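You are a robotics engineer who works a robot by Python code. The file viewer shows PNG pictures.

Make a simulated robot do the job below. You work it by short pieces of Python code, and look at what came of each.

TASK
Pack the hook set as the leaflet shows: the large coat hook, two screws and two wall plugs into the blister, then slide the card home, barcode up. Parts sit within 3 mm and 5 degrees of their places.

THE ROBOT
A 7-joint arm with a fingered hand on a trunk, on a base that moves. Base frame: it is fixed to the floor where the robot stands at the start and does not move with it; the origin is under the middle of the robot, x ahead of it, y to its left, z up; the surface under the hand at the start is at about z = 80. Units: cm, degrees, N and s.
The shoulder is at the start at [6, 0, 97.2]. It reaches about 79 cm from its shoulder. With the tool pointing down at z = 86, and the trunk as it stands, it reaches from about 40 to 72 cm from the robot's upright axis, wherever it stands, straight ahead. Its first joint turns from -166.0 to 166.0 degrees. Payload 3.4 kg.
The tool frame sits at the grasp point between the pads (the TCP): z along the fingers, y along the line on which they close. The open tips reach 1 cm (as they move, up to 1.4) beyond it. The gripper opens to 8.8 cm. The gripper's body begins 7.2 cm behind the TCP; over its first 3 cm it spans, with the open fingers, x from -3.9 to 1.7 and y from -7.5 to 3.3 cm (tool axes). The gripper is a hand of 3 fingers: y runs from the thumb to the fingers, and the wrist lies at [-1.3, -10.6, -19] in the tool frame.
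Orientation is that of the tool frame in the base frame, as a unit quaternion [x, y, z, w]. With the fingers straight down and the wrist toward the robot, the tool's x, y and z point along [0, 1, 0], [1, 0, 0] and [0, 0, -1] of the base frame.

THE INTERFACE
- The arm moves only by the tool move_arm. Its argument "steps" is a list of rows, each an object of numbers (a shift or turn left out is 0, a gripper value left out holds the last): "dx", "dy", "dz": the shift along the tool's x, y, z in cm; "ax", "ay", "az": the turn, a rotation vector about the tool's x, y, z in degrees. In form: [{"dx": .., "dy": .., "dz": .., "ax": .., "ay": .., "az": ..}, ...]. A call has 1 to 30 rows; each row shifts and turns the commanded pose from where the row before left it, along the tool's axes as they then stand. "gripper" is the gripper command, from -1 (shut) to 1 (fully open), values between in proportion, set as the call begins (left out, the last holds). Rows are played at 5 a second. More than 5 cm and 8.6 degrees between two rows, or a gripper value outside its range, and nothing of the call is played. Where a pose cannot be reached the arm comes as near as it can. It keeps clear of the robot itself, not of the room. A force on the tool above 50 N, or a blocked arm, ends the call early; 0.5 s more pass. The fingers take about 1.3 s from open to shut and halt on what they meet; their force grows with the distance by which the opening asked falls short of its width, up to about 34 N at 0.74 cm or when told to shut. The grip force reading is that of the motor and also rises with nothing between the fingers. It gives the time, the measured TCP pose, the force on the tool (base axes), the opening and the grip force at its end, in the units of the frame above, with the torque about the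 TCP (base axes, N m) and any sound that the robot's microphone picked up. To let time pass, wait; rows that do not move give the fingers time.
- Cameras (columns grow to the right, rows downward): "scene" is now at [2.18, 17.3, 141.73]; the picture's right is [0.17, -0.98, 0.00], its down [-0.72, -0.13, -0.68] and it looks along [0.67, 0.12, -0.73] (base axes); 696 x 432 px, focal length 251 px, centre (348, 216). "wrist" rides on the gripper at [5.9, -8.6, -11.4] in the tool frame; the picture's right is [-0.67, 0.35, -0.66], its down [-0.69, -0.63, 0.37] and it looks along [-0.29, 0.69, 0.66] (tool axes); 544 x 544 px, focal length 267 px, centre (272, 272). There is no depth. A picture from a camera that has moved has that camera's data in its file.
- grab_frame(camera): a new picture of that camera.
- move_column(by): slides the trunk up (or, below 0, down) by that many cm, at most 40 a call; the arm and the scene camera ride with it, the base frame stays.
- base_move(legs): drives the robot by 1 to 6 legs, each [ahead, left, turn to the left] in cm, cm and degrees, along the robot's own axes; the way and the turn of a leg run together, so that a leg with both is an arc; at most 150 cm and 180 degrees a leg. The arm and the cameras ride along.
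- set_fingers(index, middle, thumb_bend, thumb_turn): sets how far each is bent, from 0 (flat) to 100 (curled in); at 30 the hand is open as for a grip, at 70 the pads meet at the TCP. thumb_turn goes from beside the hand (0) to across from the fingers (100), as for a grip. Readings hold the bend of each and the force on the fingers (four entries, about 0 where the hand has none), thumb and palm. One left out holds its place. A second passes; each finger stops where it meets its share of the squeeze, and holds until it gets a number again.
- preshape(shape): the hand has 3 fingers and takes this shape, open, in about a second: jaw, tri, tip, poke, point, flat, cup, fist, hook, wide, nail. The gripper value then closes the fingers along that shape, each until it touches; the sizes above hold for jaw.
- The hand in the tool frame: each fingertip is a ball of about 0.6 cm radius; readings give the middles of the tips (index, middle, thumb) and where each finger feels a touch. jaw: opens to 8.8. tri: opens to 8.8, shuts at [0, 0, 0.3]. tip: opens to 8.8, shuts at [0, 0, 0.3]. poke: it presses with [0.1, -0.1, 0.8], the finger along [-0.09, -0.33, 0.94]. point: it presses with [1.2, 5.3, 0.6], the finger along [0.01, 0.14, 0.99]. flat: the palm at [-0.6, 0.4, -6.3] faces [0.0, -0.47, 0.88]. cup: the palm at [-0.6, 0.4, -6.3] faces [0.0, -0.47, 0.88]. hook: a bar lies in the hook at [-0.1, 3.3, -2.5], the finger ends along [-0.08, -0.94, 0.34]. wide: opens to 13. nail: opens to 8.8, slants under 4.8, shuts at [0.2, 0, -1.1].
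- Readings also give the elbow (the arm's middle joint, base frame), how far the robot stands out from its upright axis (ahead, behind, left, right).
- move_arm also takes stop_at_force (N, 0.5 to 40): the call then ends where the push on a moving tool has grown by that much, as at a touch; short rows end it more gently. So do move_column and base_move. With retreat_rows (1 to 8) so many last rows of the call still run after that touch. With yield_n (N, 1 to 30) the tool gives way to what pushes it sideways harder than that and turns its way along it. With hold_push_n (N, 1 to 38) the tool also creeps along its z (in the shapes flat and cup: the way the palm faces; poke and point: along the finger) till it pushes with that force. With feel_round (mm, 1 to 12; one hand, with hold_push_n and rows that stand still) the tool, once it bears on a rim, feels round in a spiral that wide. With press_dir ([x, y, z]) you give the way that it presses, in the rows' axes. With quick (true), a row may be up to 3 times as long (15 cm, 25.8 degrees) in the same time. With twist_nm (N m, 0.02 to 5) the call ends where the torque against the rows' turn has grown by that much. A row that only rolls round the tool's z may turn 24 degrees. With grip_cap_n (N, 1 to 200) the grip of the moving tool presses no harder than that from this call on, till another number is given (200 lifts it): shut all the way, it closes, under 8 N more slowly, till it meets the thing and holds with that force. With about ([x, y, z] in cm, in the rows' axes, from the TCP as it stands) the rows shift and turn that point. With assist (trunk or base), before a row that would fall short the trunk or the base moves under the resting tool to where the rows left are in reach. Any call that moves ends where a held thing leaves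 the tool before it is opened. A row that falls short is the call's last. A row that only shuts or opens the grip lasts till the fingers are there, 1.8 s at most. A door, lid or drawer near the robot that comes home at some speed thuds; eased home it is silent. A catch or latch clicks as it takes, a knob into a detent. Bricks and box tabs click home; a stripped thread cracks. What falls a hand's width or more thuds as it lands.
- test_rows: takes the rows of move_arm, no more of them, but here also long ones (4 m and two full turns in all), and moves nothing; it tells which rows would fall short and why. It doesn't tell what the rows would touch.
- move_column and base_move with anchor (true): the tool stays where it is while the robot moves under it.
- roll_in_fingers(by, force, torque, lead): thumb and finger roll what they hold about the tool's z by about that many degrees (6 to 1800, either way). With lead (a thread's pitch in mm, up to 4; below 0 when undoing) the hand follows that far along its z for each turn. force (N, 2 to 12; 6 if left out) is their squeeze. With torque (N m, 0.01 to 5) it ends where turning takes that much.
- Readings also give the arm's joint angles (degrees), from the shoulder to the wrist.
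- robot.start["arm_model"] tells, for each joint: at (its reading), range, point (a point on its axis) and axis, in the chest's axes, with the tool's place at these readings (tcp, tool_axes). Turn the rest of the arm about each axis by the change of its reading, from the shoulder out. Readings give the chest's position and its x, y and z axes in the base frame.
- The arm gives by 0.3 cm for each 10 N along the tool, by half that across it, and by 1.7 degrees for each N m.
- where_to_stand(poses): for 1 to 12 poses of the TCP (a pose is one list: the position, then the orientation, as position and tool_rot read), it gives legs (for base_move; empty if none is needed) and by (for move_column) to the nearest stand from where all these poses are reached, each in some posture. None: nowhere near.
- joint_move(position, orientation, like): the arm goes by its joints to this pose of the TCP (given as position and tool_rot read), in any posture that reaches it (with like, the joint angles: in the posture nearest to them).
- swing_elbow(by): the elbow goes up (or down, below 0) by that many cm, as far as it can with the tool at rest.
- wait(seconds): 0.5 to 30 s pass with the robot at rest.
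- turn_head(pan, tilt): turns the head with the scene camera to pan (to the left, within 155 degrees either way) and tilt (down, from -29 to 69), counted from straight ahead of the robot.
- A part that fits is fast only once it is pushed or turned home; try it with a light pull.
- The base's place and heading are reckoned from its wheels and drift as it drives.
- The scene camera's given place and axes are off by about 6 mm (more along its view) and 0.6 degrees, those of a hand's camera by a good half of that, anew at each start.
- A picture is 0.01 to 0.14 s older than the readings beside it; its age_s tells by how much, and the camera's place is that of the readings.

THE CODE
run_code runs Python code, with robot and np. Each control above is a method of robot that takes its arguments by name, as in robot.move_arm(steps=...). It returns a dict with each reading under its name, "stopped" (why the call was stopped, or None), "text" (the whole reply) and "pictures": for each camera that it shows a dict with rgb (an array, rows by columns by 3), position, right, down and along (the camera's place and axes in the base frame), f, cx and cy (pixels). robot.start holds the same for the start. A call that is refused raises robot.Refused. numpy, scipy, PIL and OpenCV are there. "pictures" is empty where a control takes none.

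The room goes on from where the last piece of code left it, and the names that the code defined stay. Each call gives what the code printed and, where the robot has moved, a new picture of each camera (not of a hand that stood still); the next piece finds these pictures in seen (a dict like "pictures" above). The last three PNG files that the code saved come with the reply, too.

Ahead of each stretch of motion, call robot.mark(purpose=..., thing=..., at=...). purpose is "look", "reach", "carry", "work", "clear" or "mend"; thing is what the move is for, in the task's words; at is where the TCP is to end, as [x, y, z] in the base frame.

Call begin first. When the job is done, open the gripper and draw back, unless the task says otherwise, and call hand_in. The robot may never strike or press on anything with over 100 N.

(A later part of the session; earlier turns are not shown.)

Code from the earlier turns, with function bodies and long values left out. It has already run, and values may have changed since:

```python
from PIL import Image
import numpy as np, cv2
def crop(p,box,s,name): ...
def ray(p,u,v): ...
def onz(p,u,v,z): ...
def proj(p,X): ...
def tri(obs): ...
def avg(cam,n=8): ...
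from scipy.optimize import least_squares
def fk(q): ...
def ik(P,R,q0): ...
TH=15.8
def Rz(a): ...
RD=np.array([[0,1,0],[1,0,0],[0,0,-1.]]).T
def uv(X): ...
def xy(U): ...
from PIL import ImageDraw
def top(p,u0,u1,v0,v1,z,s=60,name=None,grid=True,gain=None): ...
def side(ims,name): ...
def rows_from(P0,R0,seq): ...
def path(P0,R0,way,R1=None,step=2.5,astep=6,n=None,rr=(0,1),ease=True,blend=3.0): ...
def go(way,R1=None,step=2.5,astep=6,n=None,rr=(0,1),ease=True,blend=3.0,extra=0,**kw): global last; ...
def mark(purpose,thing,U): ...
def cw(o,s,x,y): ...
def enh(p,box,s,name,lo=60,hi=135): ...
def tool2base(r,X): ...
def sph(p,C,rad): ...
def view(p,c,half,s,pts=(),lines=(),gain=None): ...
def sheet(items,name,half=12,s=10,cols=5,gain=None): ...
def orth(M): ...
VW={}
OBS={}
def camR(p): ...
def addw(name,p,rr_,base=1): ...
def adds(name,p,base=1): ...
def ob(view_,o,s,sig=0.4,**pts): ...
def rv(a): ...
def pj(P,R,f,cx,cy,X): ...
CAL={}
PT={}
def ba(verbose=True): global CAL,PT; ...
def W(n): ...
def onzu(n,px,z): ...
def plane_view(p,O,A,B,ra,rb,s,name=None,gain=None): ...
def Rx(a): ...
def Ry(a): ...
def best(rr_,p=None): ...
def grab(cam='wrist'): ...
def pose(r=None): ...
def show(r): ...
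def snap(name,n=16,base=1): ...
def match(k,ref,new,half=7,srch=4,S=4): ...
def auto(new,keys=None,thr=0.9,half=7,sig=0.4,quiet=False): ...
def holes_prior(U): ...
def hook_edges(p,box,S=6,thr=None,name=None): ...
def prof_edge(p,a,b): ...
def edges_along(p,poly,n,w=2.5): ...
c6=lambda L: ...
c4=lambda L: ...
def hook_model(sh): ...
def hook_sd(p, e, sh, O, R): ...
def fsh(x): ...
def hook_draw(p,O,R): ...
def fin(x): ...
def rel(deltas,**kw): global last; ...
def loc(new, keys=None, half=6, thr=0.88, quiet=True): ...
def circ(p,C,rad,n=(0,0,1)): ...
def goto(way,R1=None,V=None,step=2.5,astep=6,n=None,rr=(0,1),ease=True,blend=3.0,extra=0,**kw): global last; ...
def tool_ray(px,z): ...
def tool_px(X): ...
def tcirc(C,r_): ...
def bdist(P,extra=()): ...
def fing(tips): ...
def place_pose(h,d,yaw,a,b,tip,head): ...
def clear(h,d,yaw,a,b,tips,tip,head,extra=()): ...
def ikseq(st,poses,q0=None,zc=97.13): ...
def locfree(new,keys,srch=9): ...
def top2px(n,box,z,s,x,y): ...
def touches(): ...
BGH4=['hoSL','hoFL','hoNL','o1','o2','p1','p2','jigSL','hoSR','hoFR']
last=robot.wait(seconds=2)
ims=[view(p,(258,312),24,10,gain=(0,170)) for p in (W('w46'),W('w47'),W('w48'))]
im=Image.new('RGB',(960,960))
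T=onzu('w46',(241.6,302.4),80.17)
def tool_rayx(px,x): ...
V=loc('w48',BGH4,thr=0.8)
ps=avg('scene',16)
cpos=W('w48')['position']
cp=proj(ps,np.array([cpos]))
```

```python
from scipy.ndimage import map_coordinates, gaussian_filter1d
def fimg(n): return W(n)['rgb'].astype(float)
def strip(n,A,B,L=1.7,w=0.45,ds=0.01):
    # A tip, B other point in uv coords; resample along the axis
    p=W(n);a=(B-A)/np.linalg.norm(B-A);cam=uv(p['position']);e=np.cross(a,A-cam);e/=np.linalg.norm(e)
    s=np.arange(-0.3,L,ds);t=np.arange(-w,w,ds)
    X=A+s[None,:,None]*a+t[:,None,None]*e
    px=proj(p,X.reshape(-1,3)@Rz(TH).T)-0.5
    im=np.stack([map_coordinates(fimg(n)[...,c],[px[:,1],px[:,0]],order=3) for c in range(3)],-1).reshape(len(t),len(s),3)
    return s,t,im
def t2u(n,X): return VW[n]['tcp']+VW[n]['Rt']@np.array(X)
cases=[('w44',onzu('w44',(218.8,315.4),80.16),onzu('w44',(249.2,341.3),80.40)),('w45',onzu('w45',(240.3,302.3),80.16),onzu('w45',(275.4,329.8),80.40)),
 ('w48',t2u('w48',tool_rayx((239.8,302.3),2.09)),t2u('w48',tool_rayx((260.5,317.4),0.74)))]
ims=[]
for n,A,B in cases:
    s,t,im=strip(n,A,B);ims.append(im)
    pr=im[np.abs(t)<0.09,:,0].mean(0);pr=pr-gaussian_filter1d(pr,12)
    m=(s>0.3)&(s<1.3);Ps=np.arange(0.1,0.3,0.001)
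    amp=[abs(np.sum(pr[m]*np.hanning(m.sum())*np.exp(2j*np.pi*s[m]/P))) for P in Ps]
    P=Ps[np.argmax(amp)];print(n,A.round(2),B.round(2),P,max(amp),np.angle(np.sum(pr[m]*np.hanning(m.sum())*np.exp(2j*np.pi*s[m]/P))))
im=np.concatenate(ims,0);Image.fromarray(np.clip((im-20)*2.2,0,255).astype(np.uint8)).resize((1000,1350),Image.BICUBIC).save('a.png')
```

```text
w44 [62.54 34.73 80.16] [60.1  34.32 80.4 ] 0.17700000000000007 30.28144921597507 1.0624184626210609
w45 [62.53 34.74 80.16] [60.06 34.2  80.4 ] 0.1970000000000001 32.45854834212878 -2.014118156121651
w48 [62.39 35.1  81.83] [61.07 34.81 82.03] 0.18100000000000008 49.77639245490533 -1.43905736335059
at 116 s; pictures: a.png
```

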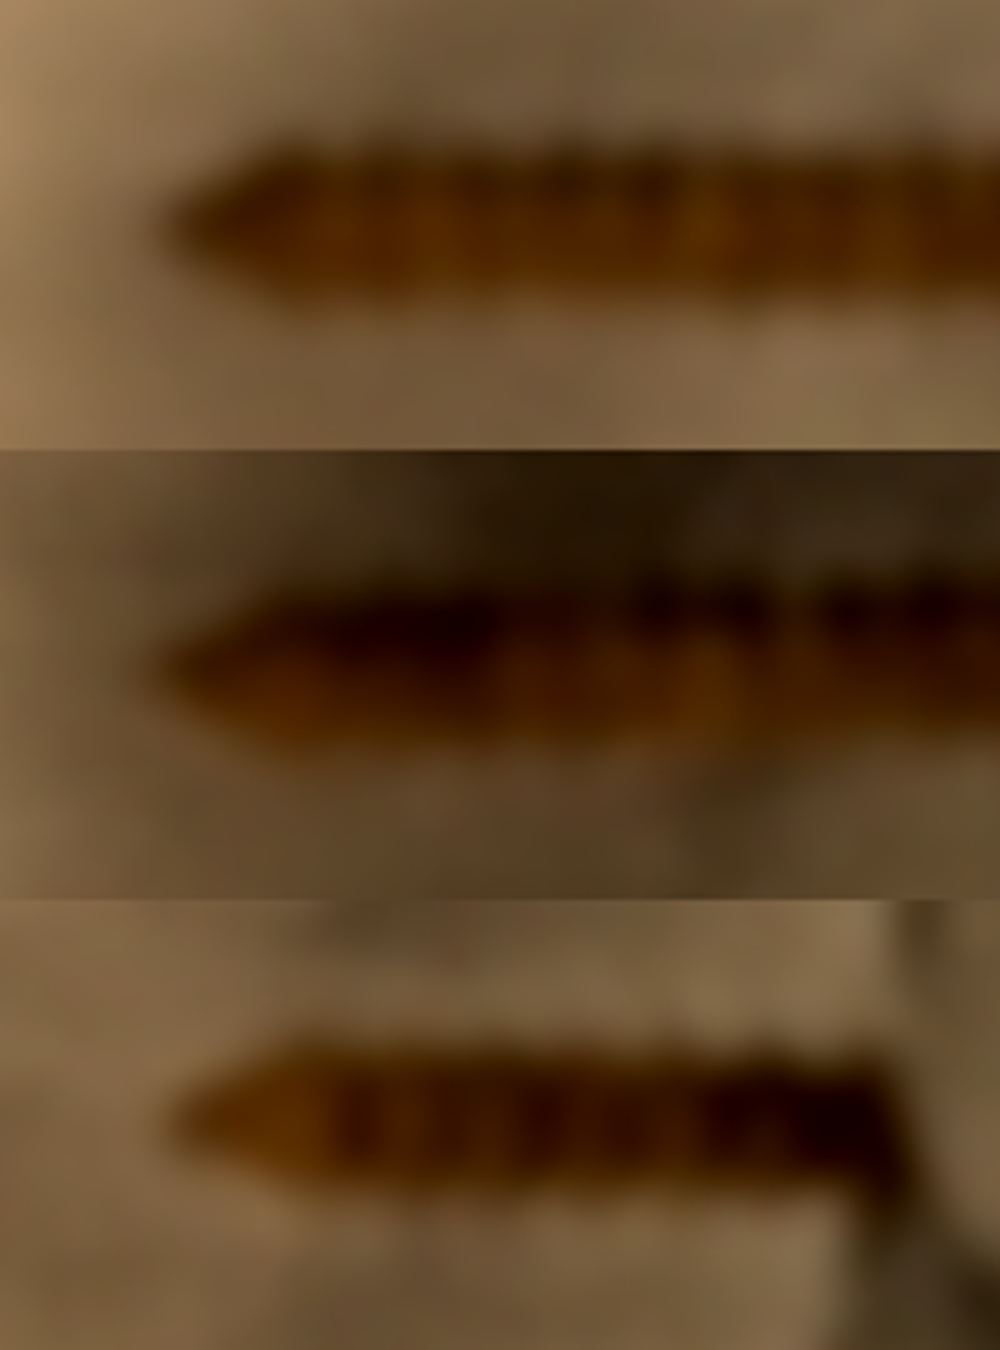

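```python
tipS=tool_rayx((239.8,302.3),2.08);baseS=tool_rayx((260.5,317.4),0.74);aS=(tipS-baseS)/np.linalg.norm(tipS-baseS);print(tipS,aS)
def Rtilt(phi,al,be): return Rz(phi)@Ry(-(90-al))@Rz(90)@RD@Rz(be)
KP=dict(tip=(tipS,0),ib=([0.27,0.28,-1.01],.57),dip=([0.3,2.0,-1.47],.7),pip=([0.3,3.15,-2.74],.8),mcp=([0.5,3.6,-5.8],1.1),tb=([0.21,-0.8,-1.1],.57),tip2=([0.2,-2.36,-1.23],.8),tm=([0.2,-4.1,-4.9],1.3),cam=([6.3,-8.9,-11.9],0),wr=([-1.3,-10.6,-19],5))
for be in (10,-10):
    R=Rtilt(-50,27,be);P=PT['o1']+[0,0,-0.8]-R@tipS
    print(be,'axis',(R@aS).round(2),np.degrees(np.arccos(-(R@aS)[2])).round(1),{k:((P+R@np.array(x))-[0,0,r_]).round(1).tolist() for k,(x,r_) in KP.items()})
```

```text
[ 2.08       -0.28491681 -0.43230933] [ 0.98653701 -0.02371105  0.16181012]
10 axis [-0.08  0.32 -0.94] 19.5 {'tip': [66.1, 30.6, 80.6], 'ib': [66.5, 30.5, 82.0], 'dip': [67.6, 31.8, 82.3], 'pip': [67.8, 33.3, 83.0], 'mcp': [66.3, 35.7, 84.0], 'tb': [65.5, 29.9, 81.9], 'tip2': [64.2, 29.1, 81.5], 'tm': [60.7, 30.6, 82.4], 'cam': [51.9, 35.4, 80.8], 'wr': [47.6, 35.8, 85.4]}
-10 axis [-0.34  0.1  -0.94] 20.7 {'tip': [66.1, 30.6, 80.6], 'ib': [66.9, 30.9, 81.8], 'dip': [67.8, 32.4, 81.6], 'pip': [67.9, 34.1, 81.9], 'mcp': [66.4, 36.6, 82.8], 'tb': [66.1, 30.2, 82.1], 'tip2': [64.9, 29.2, 82.2], 'tm': [61.6, 30.5, 83.6], 'cam': [51.6, 33.4, 83.5], 'wr': [49.6, 35.3, 88.6]}
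at 116 s; pictures: none, as the robot has not moved
```

```python
Ri=Rtilt(-50,27,-10);ai=Ri@aS
Pi=PT['o1']-0.8*ai-Ri@tipS;print(Pi)
seq=path(V['tcp'],V['Rt'],[[62.3,33.4,84.6],Pi+[-0.3,0.3,0.8],Pi],Ri,astep=6,rr=(0.0,0.93),blend=2)
for P,R in seq[::2]+seq[-1:]: print(P.round(1),{k:((P+R@np.array(x))-[0,0,r_]).round(1).tolist() for k,(x,r_) in KP.items() if k in('tip','dip','pip','cam')})
rows=rows_from(V['tcp'],V['Rt'],seq);print(len(rows),max(np.linalg.norm([r['ax'],r['ay'],r['az']]) for r in rows))
print(robot.test_rows(steps=rows)['text'])
```

```text
[67.64517216 29.9023892  83.77575657]
[60.5 34.4 81.6] {'tip': [62.5, 35.1, 82.0], 'dip': [61.3, 32.5, 82.4], 'pip': [61.6, 31.4, 83.6], 'cam': [64.8, 44.8, 93.1]}
[60.8 34.2 82.1] {'tip': [62.7, 35.2, 82.3], 'dip': [61.9, 32.6, 83.0], 'pip': [62.3, 31.7, 84.3], 'cam': [64.1, 46.0, 92.6]}
[61.2 34.  82.7] {'tip': [62.9, 35.3, 82.8], 'dip': [62.5, 32.8, 83.7], 'pip': [63.2, 32.0, 85.0], 'cam': [62.9, 47.1, 92.0]}
[61.6 33.8 83.4] {'tip': [63.0, 35.4, 83.2], 'dip': [63.3, 33.0, 84.4], 'pip': [64.1, 32.5, 85.8], 'cam': [61.4, 47.9, 91.1]}
[62.2 33.4 84. ] {'tip': [63.3, 35.2, 83.6], 'dip': [64.1, 33.2, 85.0], 'pip': [65.0, 33.1, 86.3], 'cam': [59.5, 48.1, 90.1]}
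[63.  32.9 84.4] {'tip': [63.6, 34.8, 83.7], 'dip': [64.9, 33.3, 85.3], 'pip': [65.9, 33.6, 86.6], 'cam': [57.6, 47.5, 88.9]}
[63.8 32.4 84.6] {'tip': [64.0, 34.3, 83.6], 'dip': [65.7, 33.3, 85.3], 'pip': [66.7, 34.0, 86.4], 'cam': [55.7, 46.0, 87.6]}
[64.7 31.9 84.6] {'tip': [64.4, 33.6, 83.3], 'dip': [66.4, 33.3, 85.0], 'pip': [67.2, 34.4, 86.0], 'cam': [54.0, 43.8, 86.5]}
[65.5 31.4 84.6] {'tip': [64.9, 32.8, 83.2], 'dip': [66.9, 33.3, 84.7], 'pip': [67.6, 34.6, 85.5], 'cam': [52.7, 41.1, 85.9]}
[66.3 30.9 84.6] {'tip': [65.3, 32.0, 83.0], 'dip': [67.3, 33.1, 84.4], 'pip': [67.8, 34.6, 85.0], 'cam': [51.9, 38.2, 85.6]}
[66.9 30.4 84.5] {'tip': [65.7, 31.3, 82.9], 'dip': [67.6, 32.8, 84.0], 'pip': [67.9, 34.5, 84.5], 'cam': [51.6, 35.4, 85.5]}
[67.5 30.1 84.2] {'tip': [66.1, 30.7, 82.7], 'dip': [67.9, 32.5, 83.6], 'pip': [68.0, 34.2, 83.9], 'cam': [51.7, 33.5, 85.5]}
[67.6 29.9 83.8] {'tip': [66.3, 30.5, 82.2], 'dip': [68.1, 32.4, 83.2], 'pip': [68.2, 34.0, 83.5], 'cam': [51.9, 33.3, 85.0]}
[67.6 29.9 83.8] {'tip': [66.3, 30.5, 82.2], 'dip': [68.1, 32.4, 83.2], 'pip': [68.2, 34.0, 83.5], 'cam': [51.9, 33.3, 85.0]}
25 7.244735413171362
every row is in reach
fingertips at the last pose, as now bent (base frame): [[56.3, 48.0, 84.1], [53.7, 49.4, 86.8], [55.8, 47.1, 84.4]]
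at 116 s; pictures: scene, wrist
```

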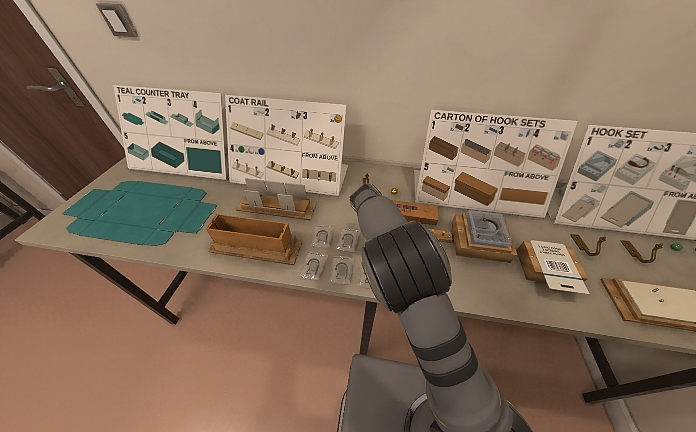

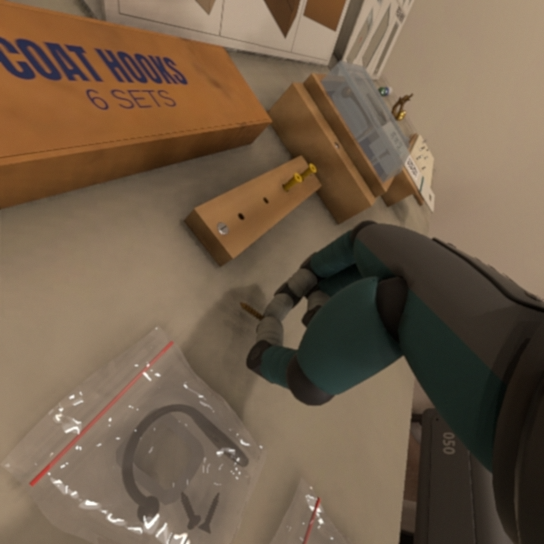

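```python
mark('mend','screw',Pi+1.6*ai)
last=robot.move_arm(steps=rows);show(last)
snap('w49',16)
p=W('w49')
ks=['hoSL','hoFL','hoNL','o1','o2','p1','p2','jigSL','hoSR','hoFR','lidNR','lidFR','red','d1','d2','d3','d4','cr','d5']
px=proj(p,np.array([xy(PT[k]) for k in ks]));print(dict(zip(ks,px.round(1).tolist())))
view(p,(255,312),40,12,gain=(0,200),pts=px).save('a.png')
view(p,(272,272),272,2,pts=px).save('b.png')
```

```text
t 120.9 uvz [67.72 29.91 84.1 ] rot vs down [-63.  -16.9  44.5] F [-0.4 -0.3 -0.1] T [0.03, 0.02, 0.04] gap 0.01 grip 5.1 stopped None
  tips [[0.29, 0.33, -1.16], [-0.76, -0.2, -4.85], [0.33, -0.9, -1.14]] ff [4.3, 0.0, 0.0, 0.0, 5.1, 0.0] q [-55.2, 31.0, -38.9, 121.7, -142.1, 25.6, 95.4] chest z 97.15
  >> touch: [[0.14, -0.13, -0.67], -, [0.22, -0.51, -0.67]]
{'hoSL': [241.4, 258.0], 'hoFL': [257.6, 249.5], 'hoNL': [240.8, 239.5], 'o1': [221.6, 289.9], 'o2': [188.6, 342.5], 'p1': [177.1, 410.2], 'p2': [144.8, 460.5], 'jigSL': [122.9, 535.8], 'hoSR': [106.0, 472.4], 'hoFR': [120.8, 464.4], 'lidNR': [193.2, 399.7], 'lidFR': [222.8, 372.6], 'red': [270.0, 364.1], 'd1': [279.4, 325.3], 'd2': [220.0, 376.0], 'd3': [309.2, 350.1], 'd4': [252.4, 398.6], 'cr': [202.2, 385.3], 'd5': [238.4, 408.1]}
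at 121 s; pictures: scene, wrist, a.png, b.png
```

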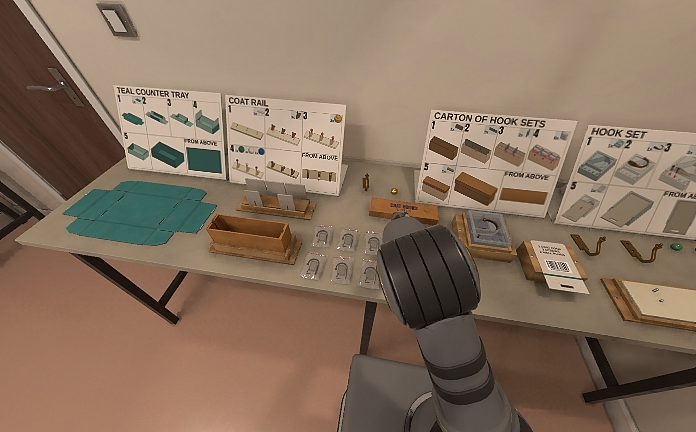

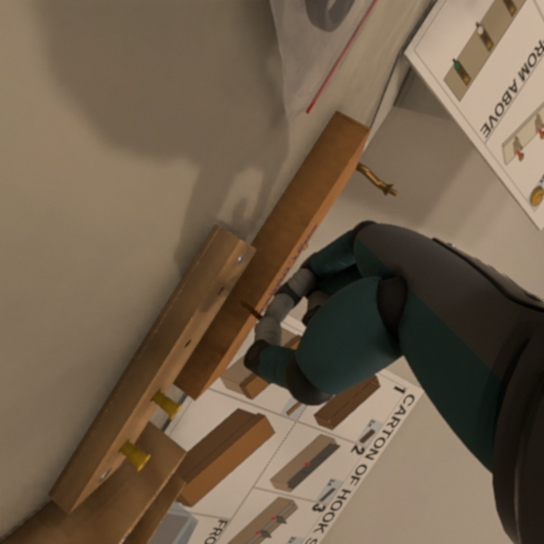

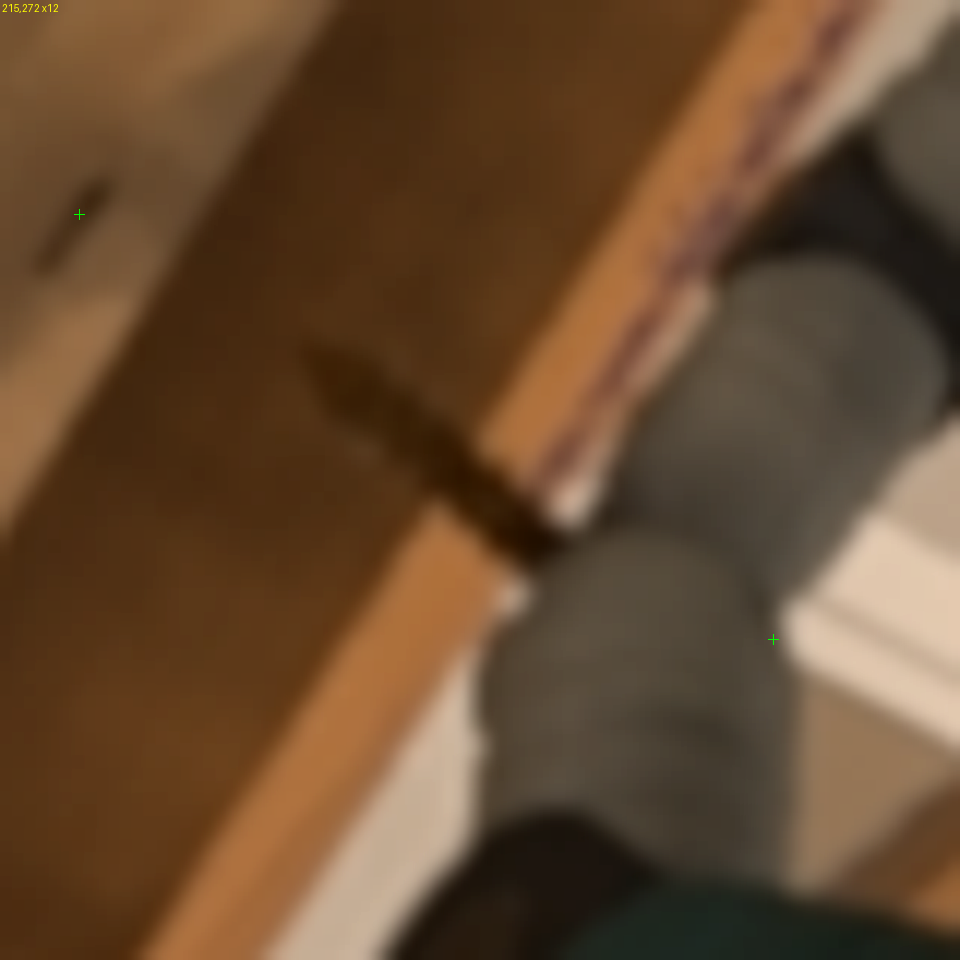

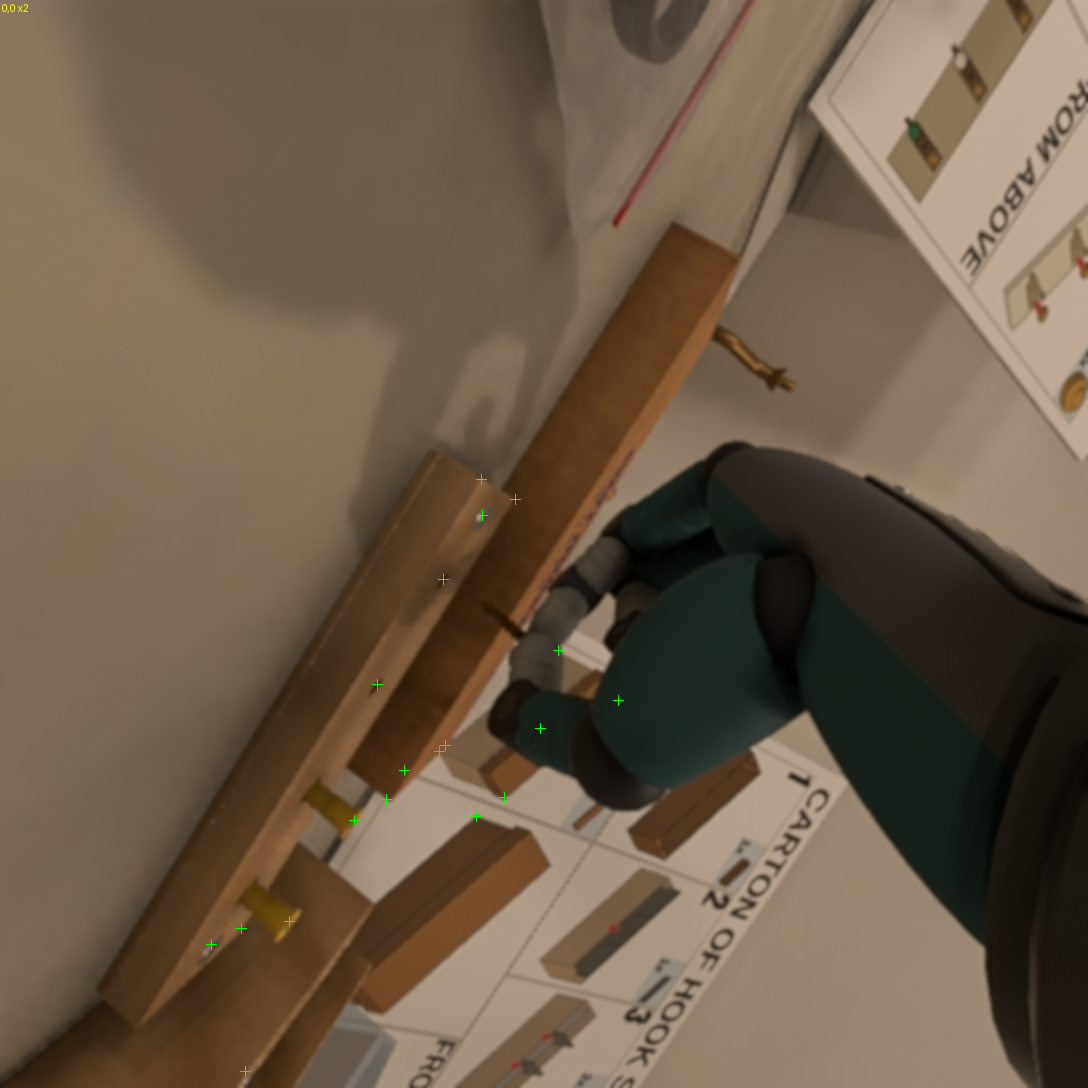

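```python
def tiles(n,ks,half=10,s=14,gain=(20,190),cols=4):
    p=W(n);px=proj(p,np.array([xy(PT[k]) if isinstance(k,str) else xy(k) for k in ks]))
    w=2*half*s;im=Image.new('RGB',(w*cols,w*int(np.ceil(len(ks)/cols))))
    for i,(k,q) in enumerate(zip(ks,px)):
        t=view(p,q,half,s,pts=[q],gain=gain);ImageDraw.Draw(t).text((2,14),f"{k} {q.round(1)}",fill=(255,255,0));im.paste(t,(w*(i%cols),w*(i//cols)))
    return im
tiles('w49',['o1','o2','hoSL','hoSR','p1','p2','hoFL','hoNL','hoFR','jigSL','d2','d5']).save('a.png')
view(W('w49'),(250,308),20,24,gain=(10,110)).save('b.png')
```

```text
at 121 s; pictures: a.png, b.png
```

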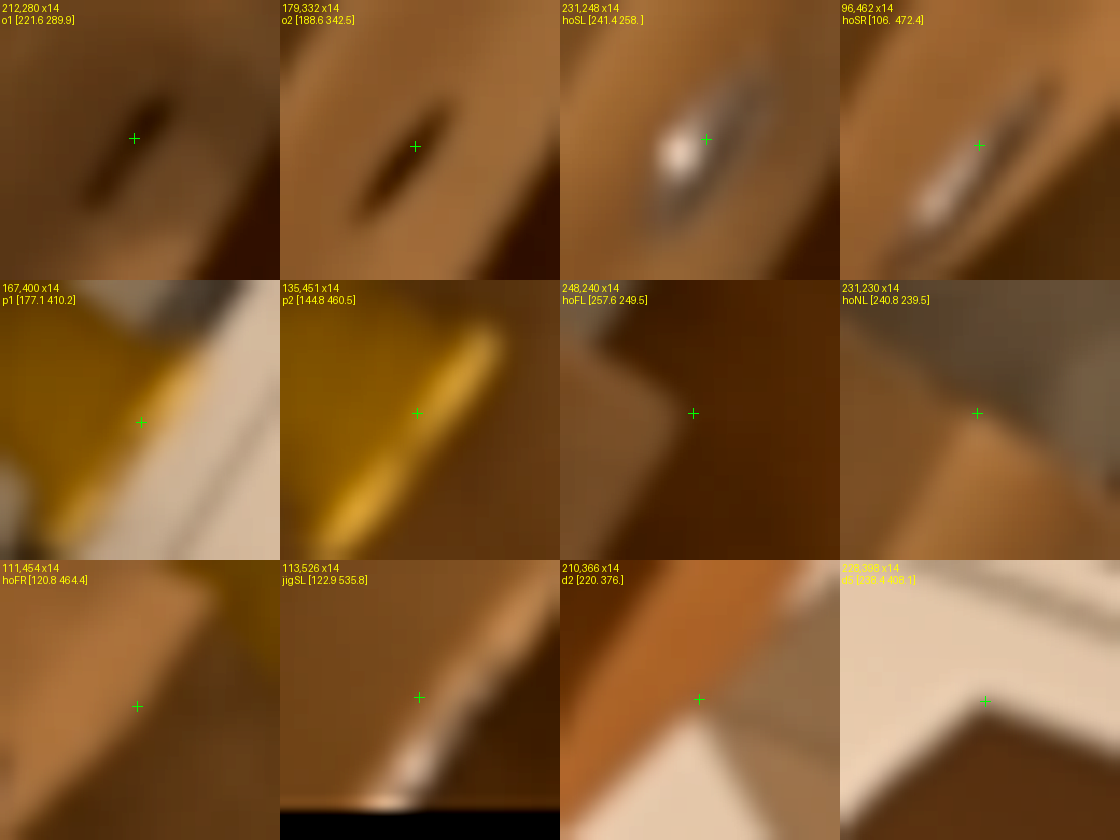

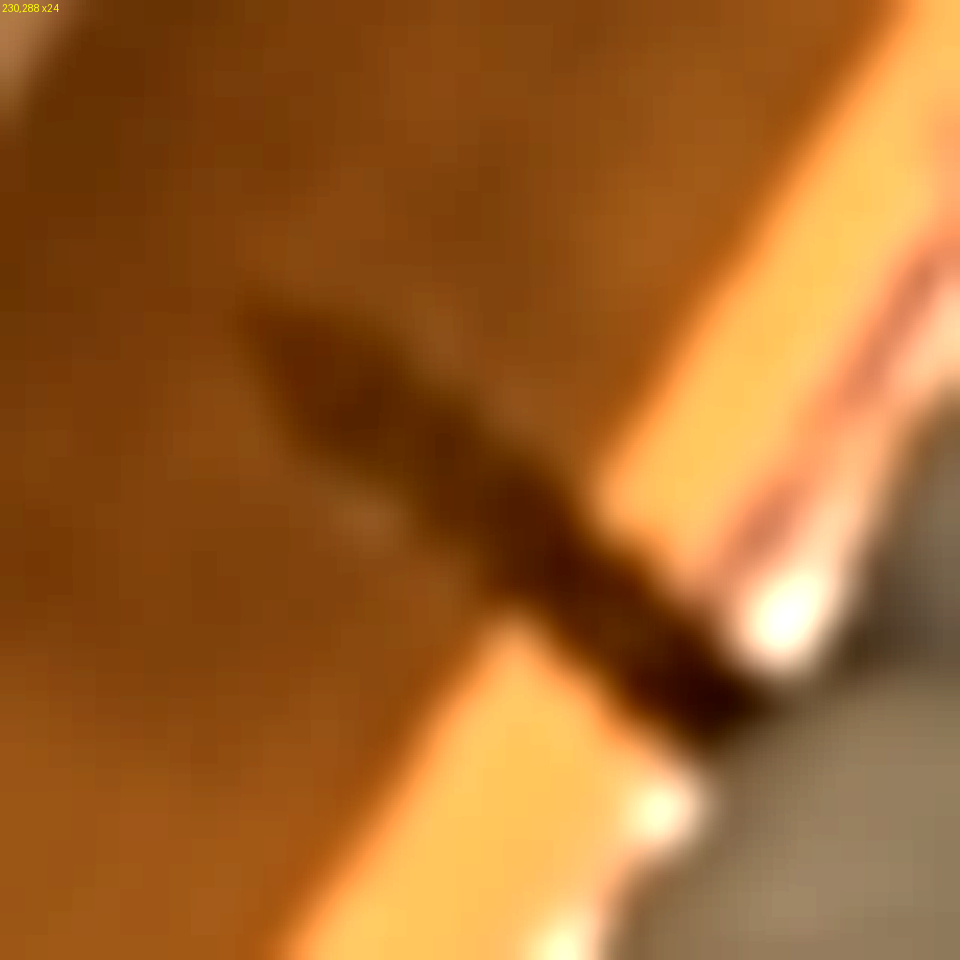

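```python
def locm(new,obs,sp=0.1,sr=0.12):
    V=VW[new];ks=list(obs);o=np.array([obs[k] for k in ks],float);X=np.array([xy(PT[k]) for k in ks])
    def f(x):
        R=rv(x[3:])@V['R'];P=V['P']+x[:3]
        return np.r_[((pj(P+R@CAL['M'],R@CAL['C'],267.3,272,272,X)-o[:,:2])/o[:,2:]).ravel(),x/np.array([sp]*3+[sr]*3)]
    s=least_squares(f,np.zeros(6),loss='soft_l1');R=rv(s.x[3:])@V['R'];P=V['P']+s.x[:3]
    q=V['c'];q['position']=P+R@CAL['M'];q['right'],q['down'],q['along']=(R@CAL['C']).T;V['tcp']=uv(P);V['Rt']=Rz(-TH)@R
    print(new,'tcp',V['tcp'].round(2),'cost',round(s.cost,1),'corr',s.x.round(2),{k:(e).round(1).tolist() for k,e in zip(ks,o[:,:2]-proj(q,X))});return V
o49=dict(o1=(221.07,290.86,.3),o2=(187.86,343.43,.3),hoSL=(241.5,258.86,.5),hoSR=(105.4,474.3,.6),p1=(176.1,411.4,.8),p2=(144.3,462.2,.6),hoFL=(256.8,249.3,.8),hoNL=(240.5,239.4,.8),d5=(238.2,407.9,.6))
V=locm('w49',o49)
for x in (2.06,2.12,2.18):
    t=tool_rayx((239.9,300.7),x);print(t.round(2),(t2u('w49',t)-PT['o1']).round(2))
tipS=tool_rayx((239.9,300.7),2.12);baseS=tool_rayx((260.5,317.8),0.73);aS=(tipS-baseS)/np.linalg.norm(tipS-baseS);print(baseS,aS,V['Rt']@aS)
print('cam',uv(W('w49')['position']))
```

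```text
w49 tcp [67.79 29.95 84.08] cost 3.1 corr [ 0.05  0.05 -0.02  0.04 -0.04 -0.04] {'o1': [-0.0, 0.2], 'o2': [-0.2, -0.1], 'hoSL': [0.5, 0.3], 'hoSR': [0.3, 0.3], 'p1': [-0.4, -0.1], 'p2': [0.2, 0.1], 'hoFL': [-0.4, -0.7], 'hoNL': [0.2, -0.8], 'd5': [-0.1, -0.7]}
[ 2.06 -0.08 -0.26] [ 0.67 -0.02  0.96]
[ 2.12 -0.2  -0.43] [0.47 0.02 1.  ]
[ 2.18 -0.33 -0.6 ] [0.26 0.07 1.04]
[ 0.73       -0.27248404 -0.65324574] [0.9861473  0.04815703 0.15872743] [-0.28327011  0.15068482 -0.94712836]
cam [53.10119185 33.31380078 85.06166379]
at 121 s; pictures: none, as the robot has not moved
```

```python
ai=V['Rt']@aS
cur=t2u('w49',tipS);dst=PT['o1']-ai*0.3;d=dst-cur;print(d)
r=rel([d*[0.6,0.6,0.35],d*[0.4,0.4,0.35],d*[0,0,0.3]],stop_at_force=1.5)
snap('w50',16)
def auto_from(new,ref,ks,half=7,thr=0.85,sig=0.3):
    o={}
    for k in ks:
        m=match(k,ref,new,half)
        if m and m[2]>thr: o[k]=(m[0][0],m[0][1],sig)
    return o
for k,v in o49.items(): OBS[k]['w49']=v
o=auto_from('w50','w49',list(o49));V=locm('w50',o)
tiles('w50',['o1','o2','hoSL','hoSR','p1','p2','hoFL','hoNL']).save('a.png')
view(W('w50'),(245,305),20,24,gain=(10,130),pts=proj(W('w50'),np.array([xy(PT['o1'])]))).save('b.png')
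print(t2u('w50',tipS)-PT['o1'])
```

```text
[-0.38186212 -0.07020206 -0.71181115]
t 122.0 uvz [67.4  29.89 83.35] rot vs down [-62.9 -17.   44.5] F [0.6 0.2 0.1] T [-0.01, 0.01, 0.0] gap 0.01 grip 5.3 stopped None
  tips [[0.38, 0.3, -1.07], [-0.76, -0.2, -4.85], [0.33, -0.9, -1.14]] ff [4.2, 0.0, 0.0, 0.1, 4.7, 0.0] q [-54.5, 31.4, -37.7, 122.6, -142.9, 27.2, 96.7] chest z 97.15
  >> touch: [[0.07, -0.12, -0.65], -, [0.19, -0.55, -0.72]]
w50 tcp [67.4  29.84 83.34] cost 16.9 corr [ 0.01 -0.04 -0.   -0.05 -0.1  -0.19] {'o1': [-1.0, 1.5], 'o2': [0.2, -0.3], 'hoSL': [1.1, -0.2], 'hoSR': [0.7, -0.2], 'p1': [-0.3, 0.1], 'p2': [-0.2, 0.9], 'd5': [-0.1, -0.4]}
[ 0.08397148 -0.07684532  0.2543573 ]
at 122 s; pictures: scene, wrist, a.png, b.png
```

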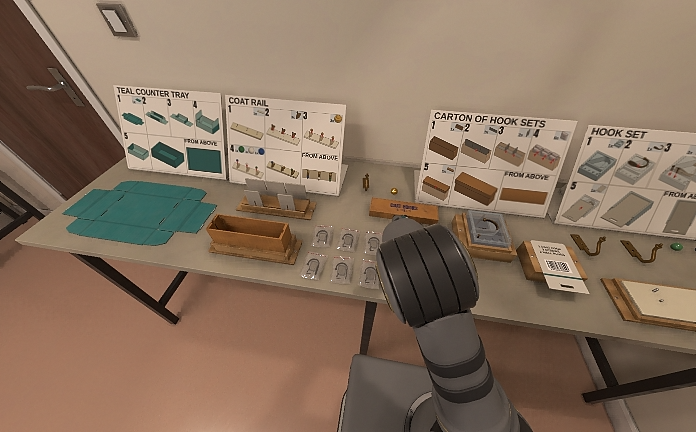

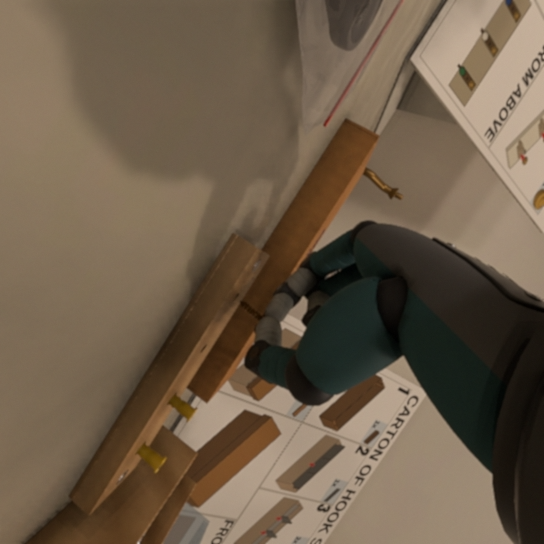

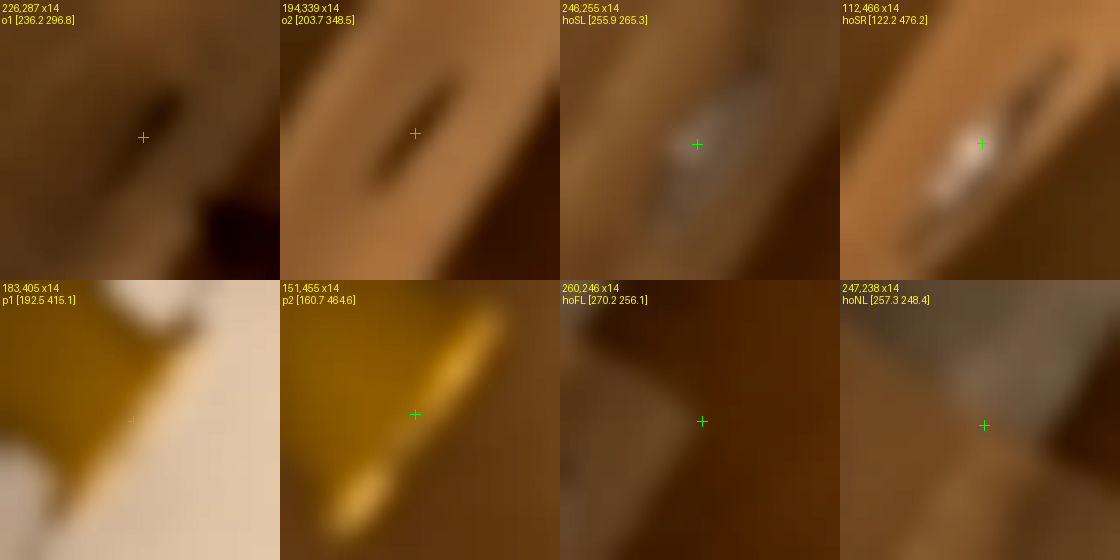

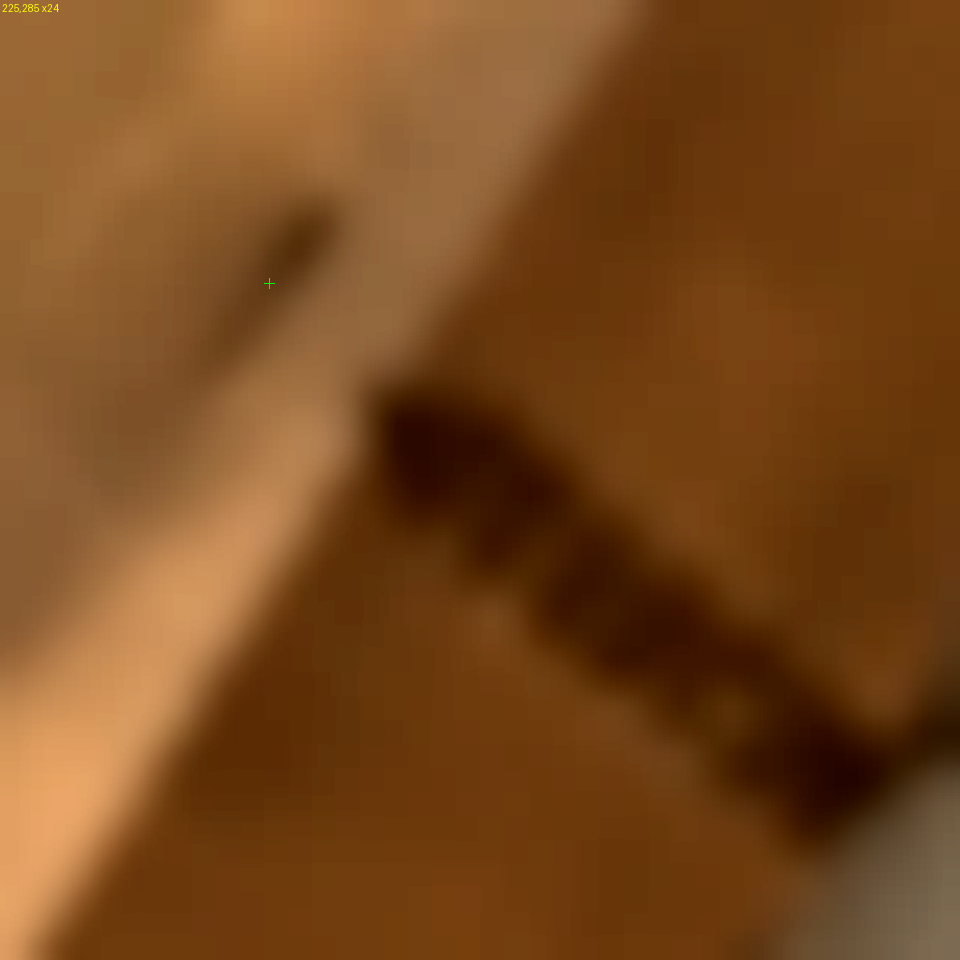

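```python
ai=V['Rt']@aS
r=rel([ai*0.14+[0,0.02,0],ai*0.14+[0,0.02,0],ai*0.14,ai*0.14],stop_at_force=1.0)
snap('w51',16)
for k,v in o.items():
    if k not in('o1','hoSL'): OBS[k]['w50']=v
o=auto_from('w51','w50',['o2','hoSR','p1','p2','d5']);V=locm('w51',o)
view(W('w51'),(248,307),20,24,gain=(10,130),pts=proj(W('w51'),np.array([xy(PT['o1'])]))).save('b.png')
print(t2u('w51',tipS)-PT['o1'])
```

```text
t 123.3 uvz [67.25 29.98 82.81] rot vs down [-63.  -16.9  44.6] F [-1.1  0.   0.4] T [0.03, -0.01, 0.01] gap 0.01 grip 4.7 stopped None
  tips [[0.38, 0.3, -1.07], [-0.76, -0.2, -4.85], [0.33, -0.9, -1.14]] ff [4.0, 0.0, 0.0, 0.0, 4.7, 0.0] q [-54.1, 32.3, -36.8, 122.7, -143.1, 28.0, 97.5] chest z 97.15
  >> touch: [[-0.01, -0.09, -0.74], -, [0.24, -0.52, -0.66]]
w51 tcp [67.3  29.93 82.75] cost 4.8 corr [ 0.07 -0.04 -0.06  0.14 -0.11 -0.09] {'o2': [0.0, -0.1], 'hoSR': [0.3, 0.1], 'p1': [-0.3, -0.1], 'p2': [0.0, 0.4], 'd5': [-0.1, -0.7]}
[-0.01540088  0.01112505 -0.33698291]
at 123 s; pictures: scene, wrist, b.png
```

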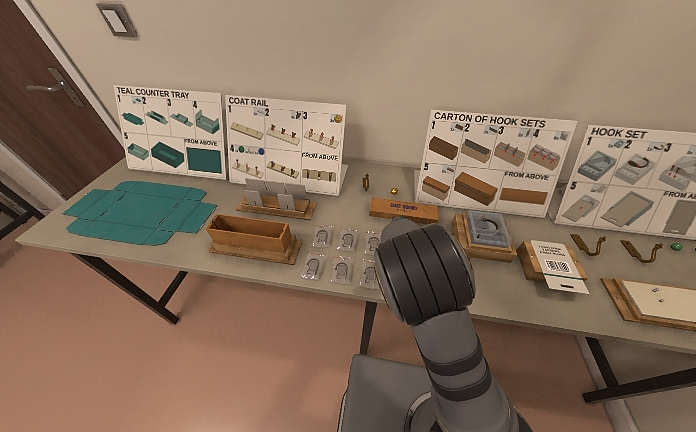

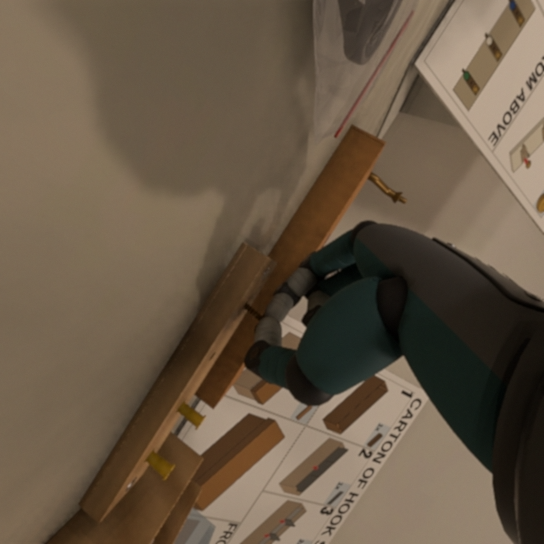

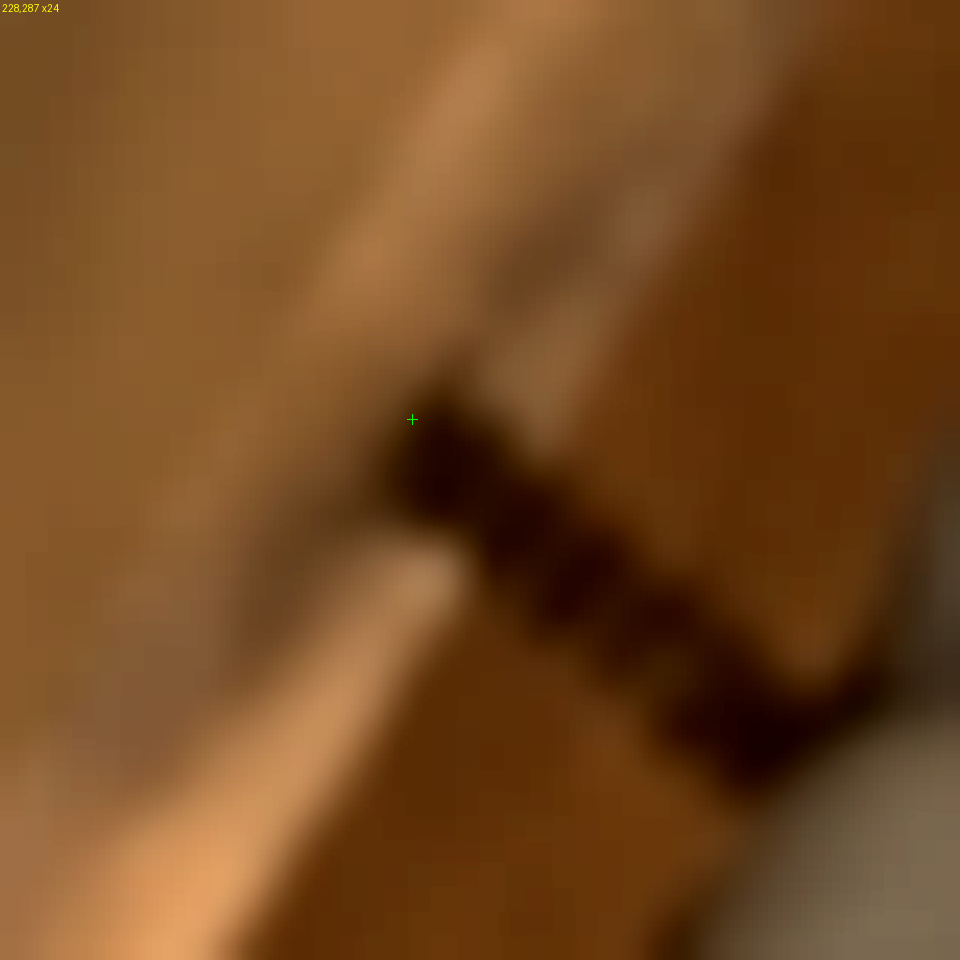

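```python
r=rel([ai*0.15,ai*0.15,ai*0.14,ai*0.14],stop_at_force=1.3)
snap('w52',16)
for k,v in o.items(): OBS[k]['w51']=v
o=auto_from('w52','w51',['o2','hoSR','p1','p2','d5']);V=locm('w52',o)
view(W('w52'),(255,312),24,20,gain=(10,130),pts=proj(W('w52'),np.array([xy(PT['o1'])]))).save('b.png')
print(t2u('w52',tipS)-PT['o1'],uv(W('w52')['position']))
```

```text
t 124.6 uvz [67.07 29.86 82.55] rot vs down [-63.  -17.1  44.4] F [ 0.8  1.  -0.2] T [0.0, -0.01, -0.04] gap 0.01 grip 5.2 stopped stopped in row 4: the force on the tool changed by as much as was asked; the commanded pose now lies on the row's line, as far along as the tool got
  tips [[0.38, 0.3, -1.07], [-0.76, -0.2, -4.85], [0.33, -0.9, -1.14]] ff [4.5, 0.0, 0.1, 0.1, 4.4, 0.0] q [-53.7, 32.4, -36.4, 123.0, -143.3, 28.5, 97.8] chest z 97.15
  >> touch: [[0.27, -0.09, -0.63], -, [0.05, -0.43, -0.66]]
  >> stopped in row 4: the force on the tool changed by as much as was asked; the commanded pose now lies on the row's line, as far along as the tool got
w52 tcp [67.18 29.91 82.51] cost 9.1 corr [ 0.09  0.08 -0.04 -0.   -0.01 -0.22] {'o2': [0.2, -0.2], 'hoSR': [0.8, -0.2], 'p1': [-0.3, 0.2], 'p2': [-0.4, 1.2], 'd5': [0.1, -0.3]}
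[-0.13538517 -0.00183045 -0.58154518] [52.50172508 33.32902843 83.45404675]
at 125 s; pictures: scene, wrist, b.png
```

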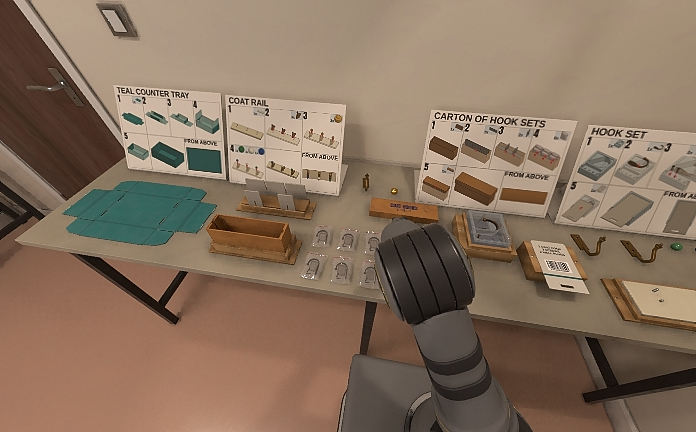

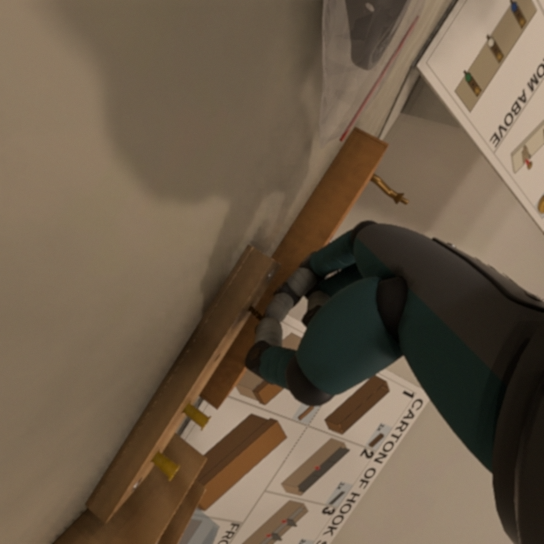

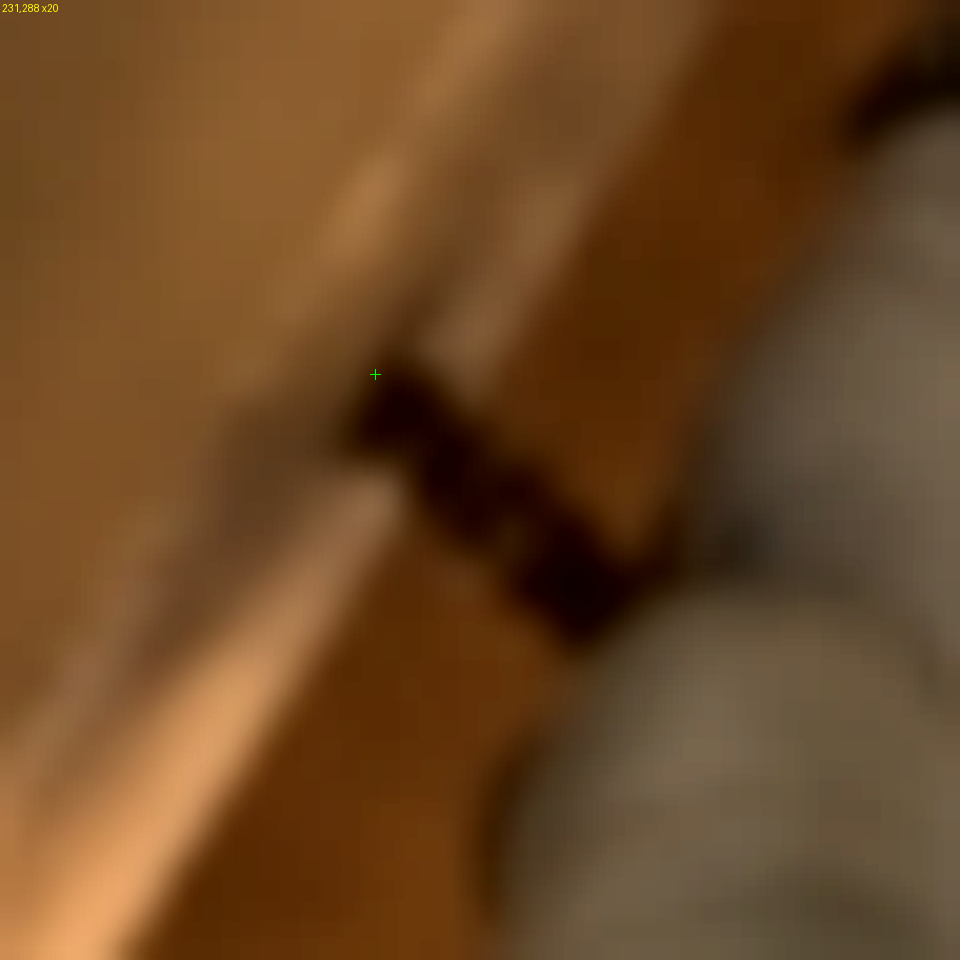

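```python
r=rel([[-0.01,0.06,-0.12],[-0.01,0.04,-0.1],[0,0.02,-0.08]],stop_at_force=2.0)
snap('w53',16)
for k,v in o.items(): OBS[k]['w52']=v
o=auto_from('w53','w52',['o2','hoSR','p1','p2','d5']);V=locm('w53',o)
view(W('w53'),(255,312),24,20,gain=(10,130),pts=proj(W('w53'),np.array([xy(PT['o1'])]))).save('b.png')
print(t2u('w53',tipS)-PT['o1'],uv(W('w53')['position']))
```

```text
t 125.5 uvz [67.01 30.05 82.35] rot vs down [-63.  -17.1  44.4] F [-1.  -0.5  0.9] T [0.0, 0.02, 0.01] gap 0.01 grip 5.4 stopped None
  tips [[0.38, 0.16, -1.06], [-0.76, -0.2, -4.85], [0.15, -0.91, -1.11]] ff [3.7, 0.0, 0.0, 0.0, 5.4, 0.1] q [-53.7, 32.8, -36.1, 122.9, -143.1, 28.8, 98.0] chest z 97.15
  >> touch: [[0.0, -0.03, -0.7], -, [0.05, -0.47, -0.67]]
w53 tcp [67.14 30.04 82.29] cost 12.3 corr [ 0.13  0.02 -0.06 -0.02 -0.02 -0.25] {'o2': [0.3, -0.3], 'hoSR': [0.9, -0.3], 'p1': [-0.3, 0.4], 'p2': [-0.7, 1.3], 'd5': [0.1, -0.4]}
[-0.17779911  0.12604873 -0.79862415] [52.45937622 33.46142845 83.23246709]
at 125 s; pictures: scene, wrist, b.png
```

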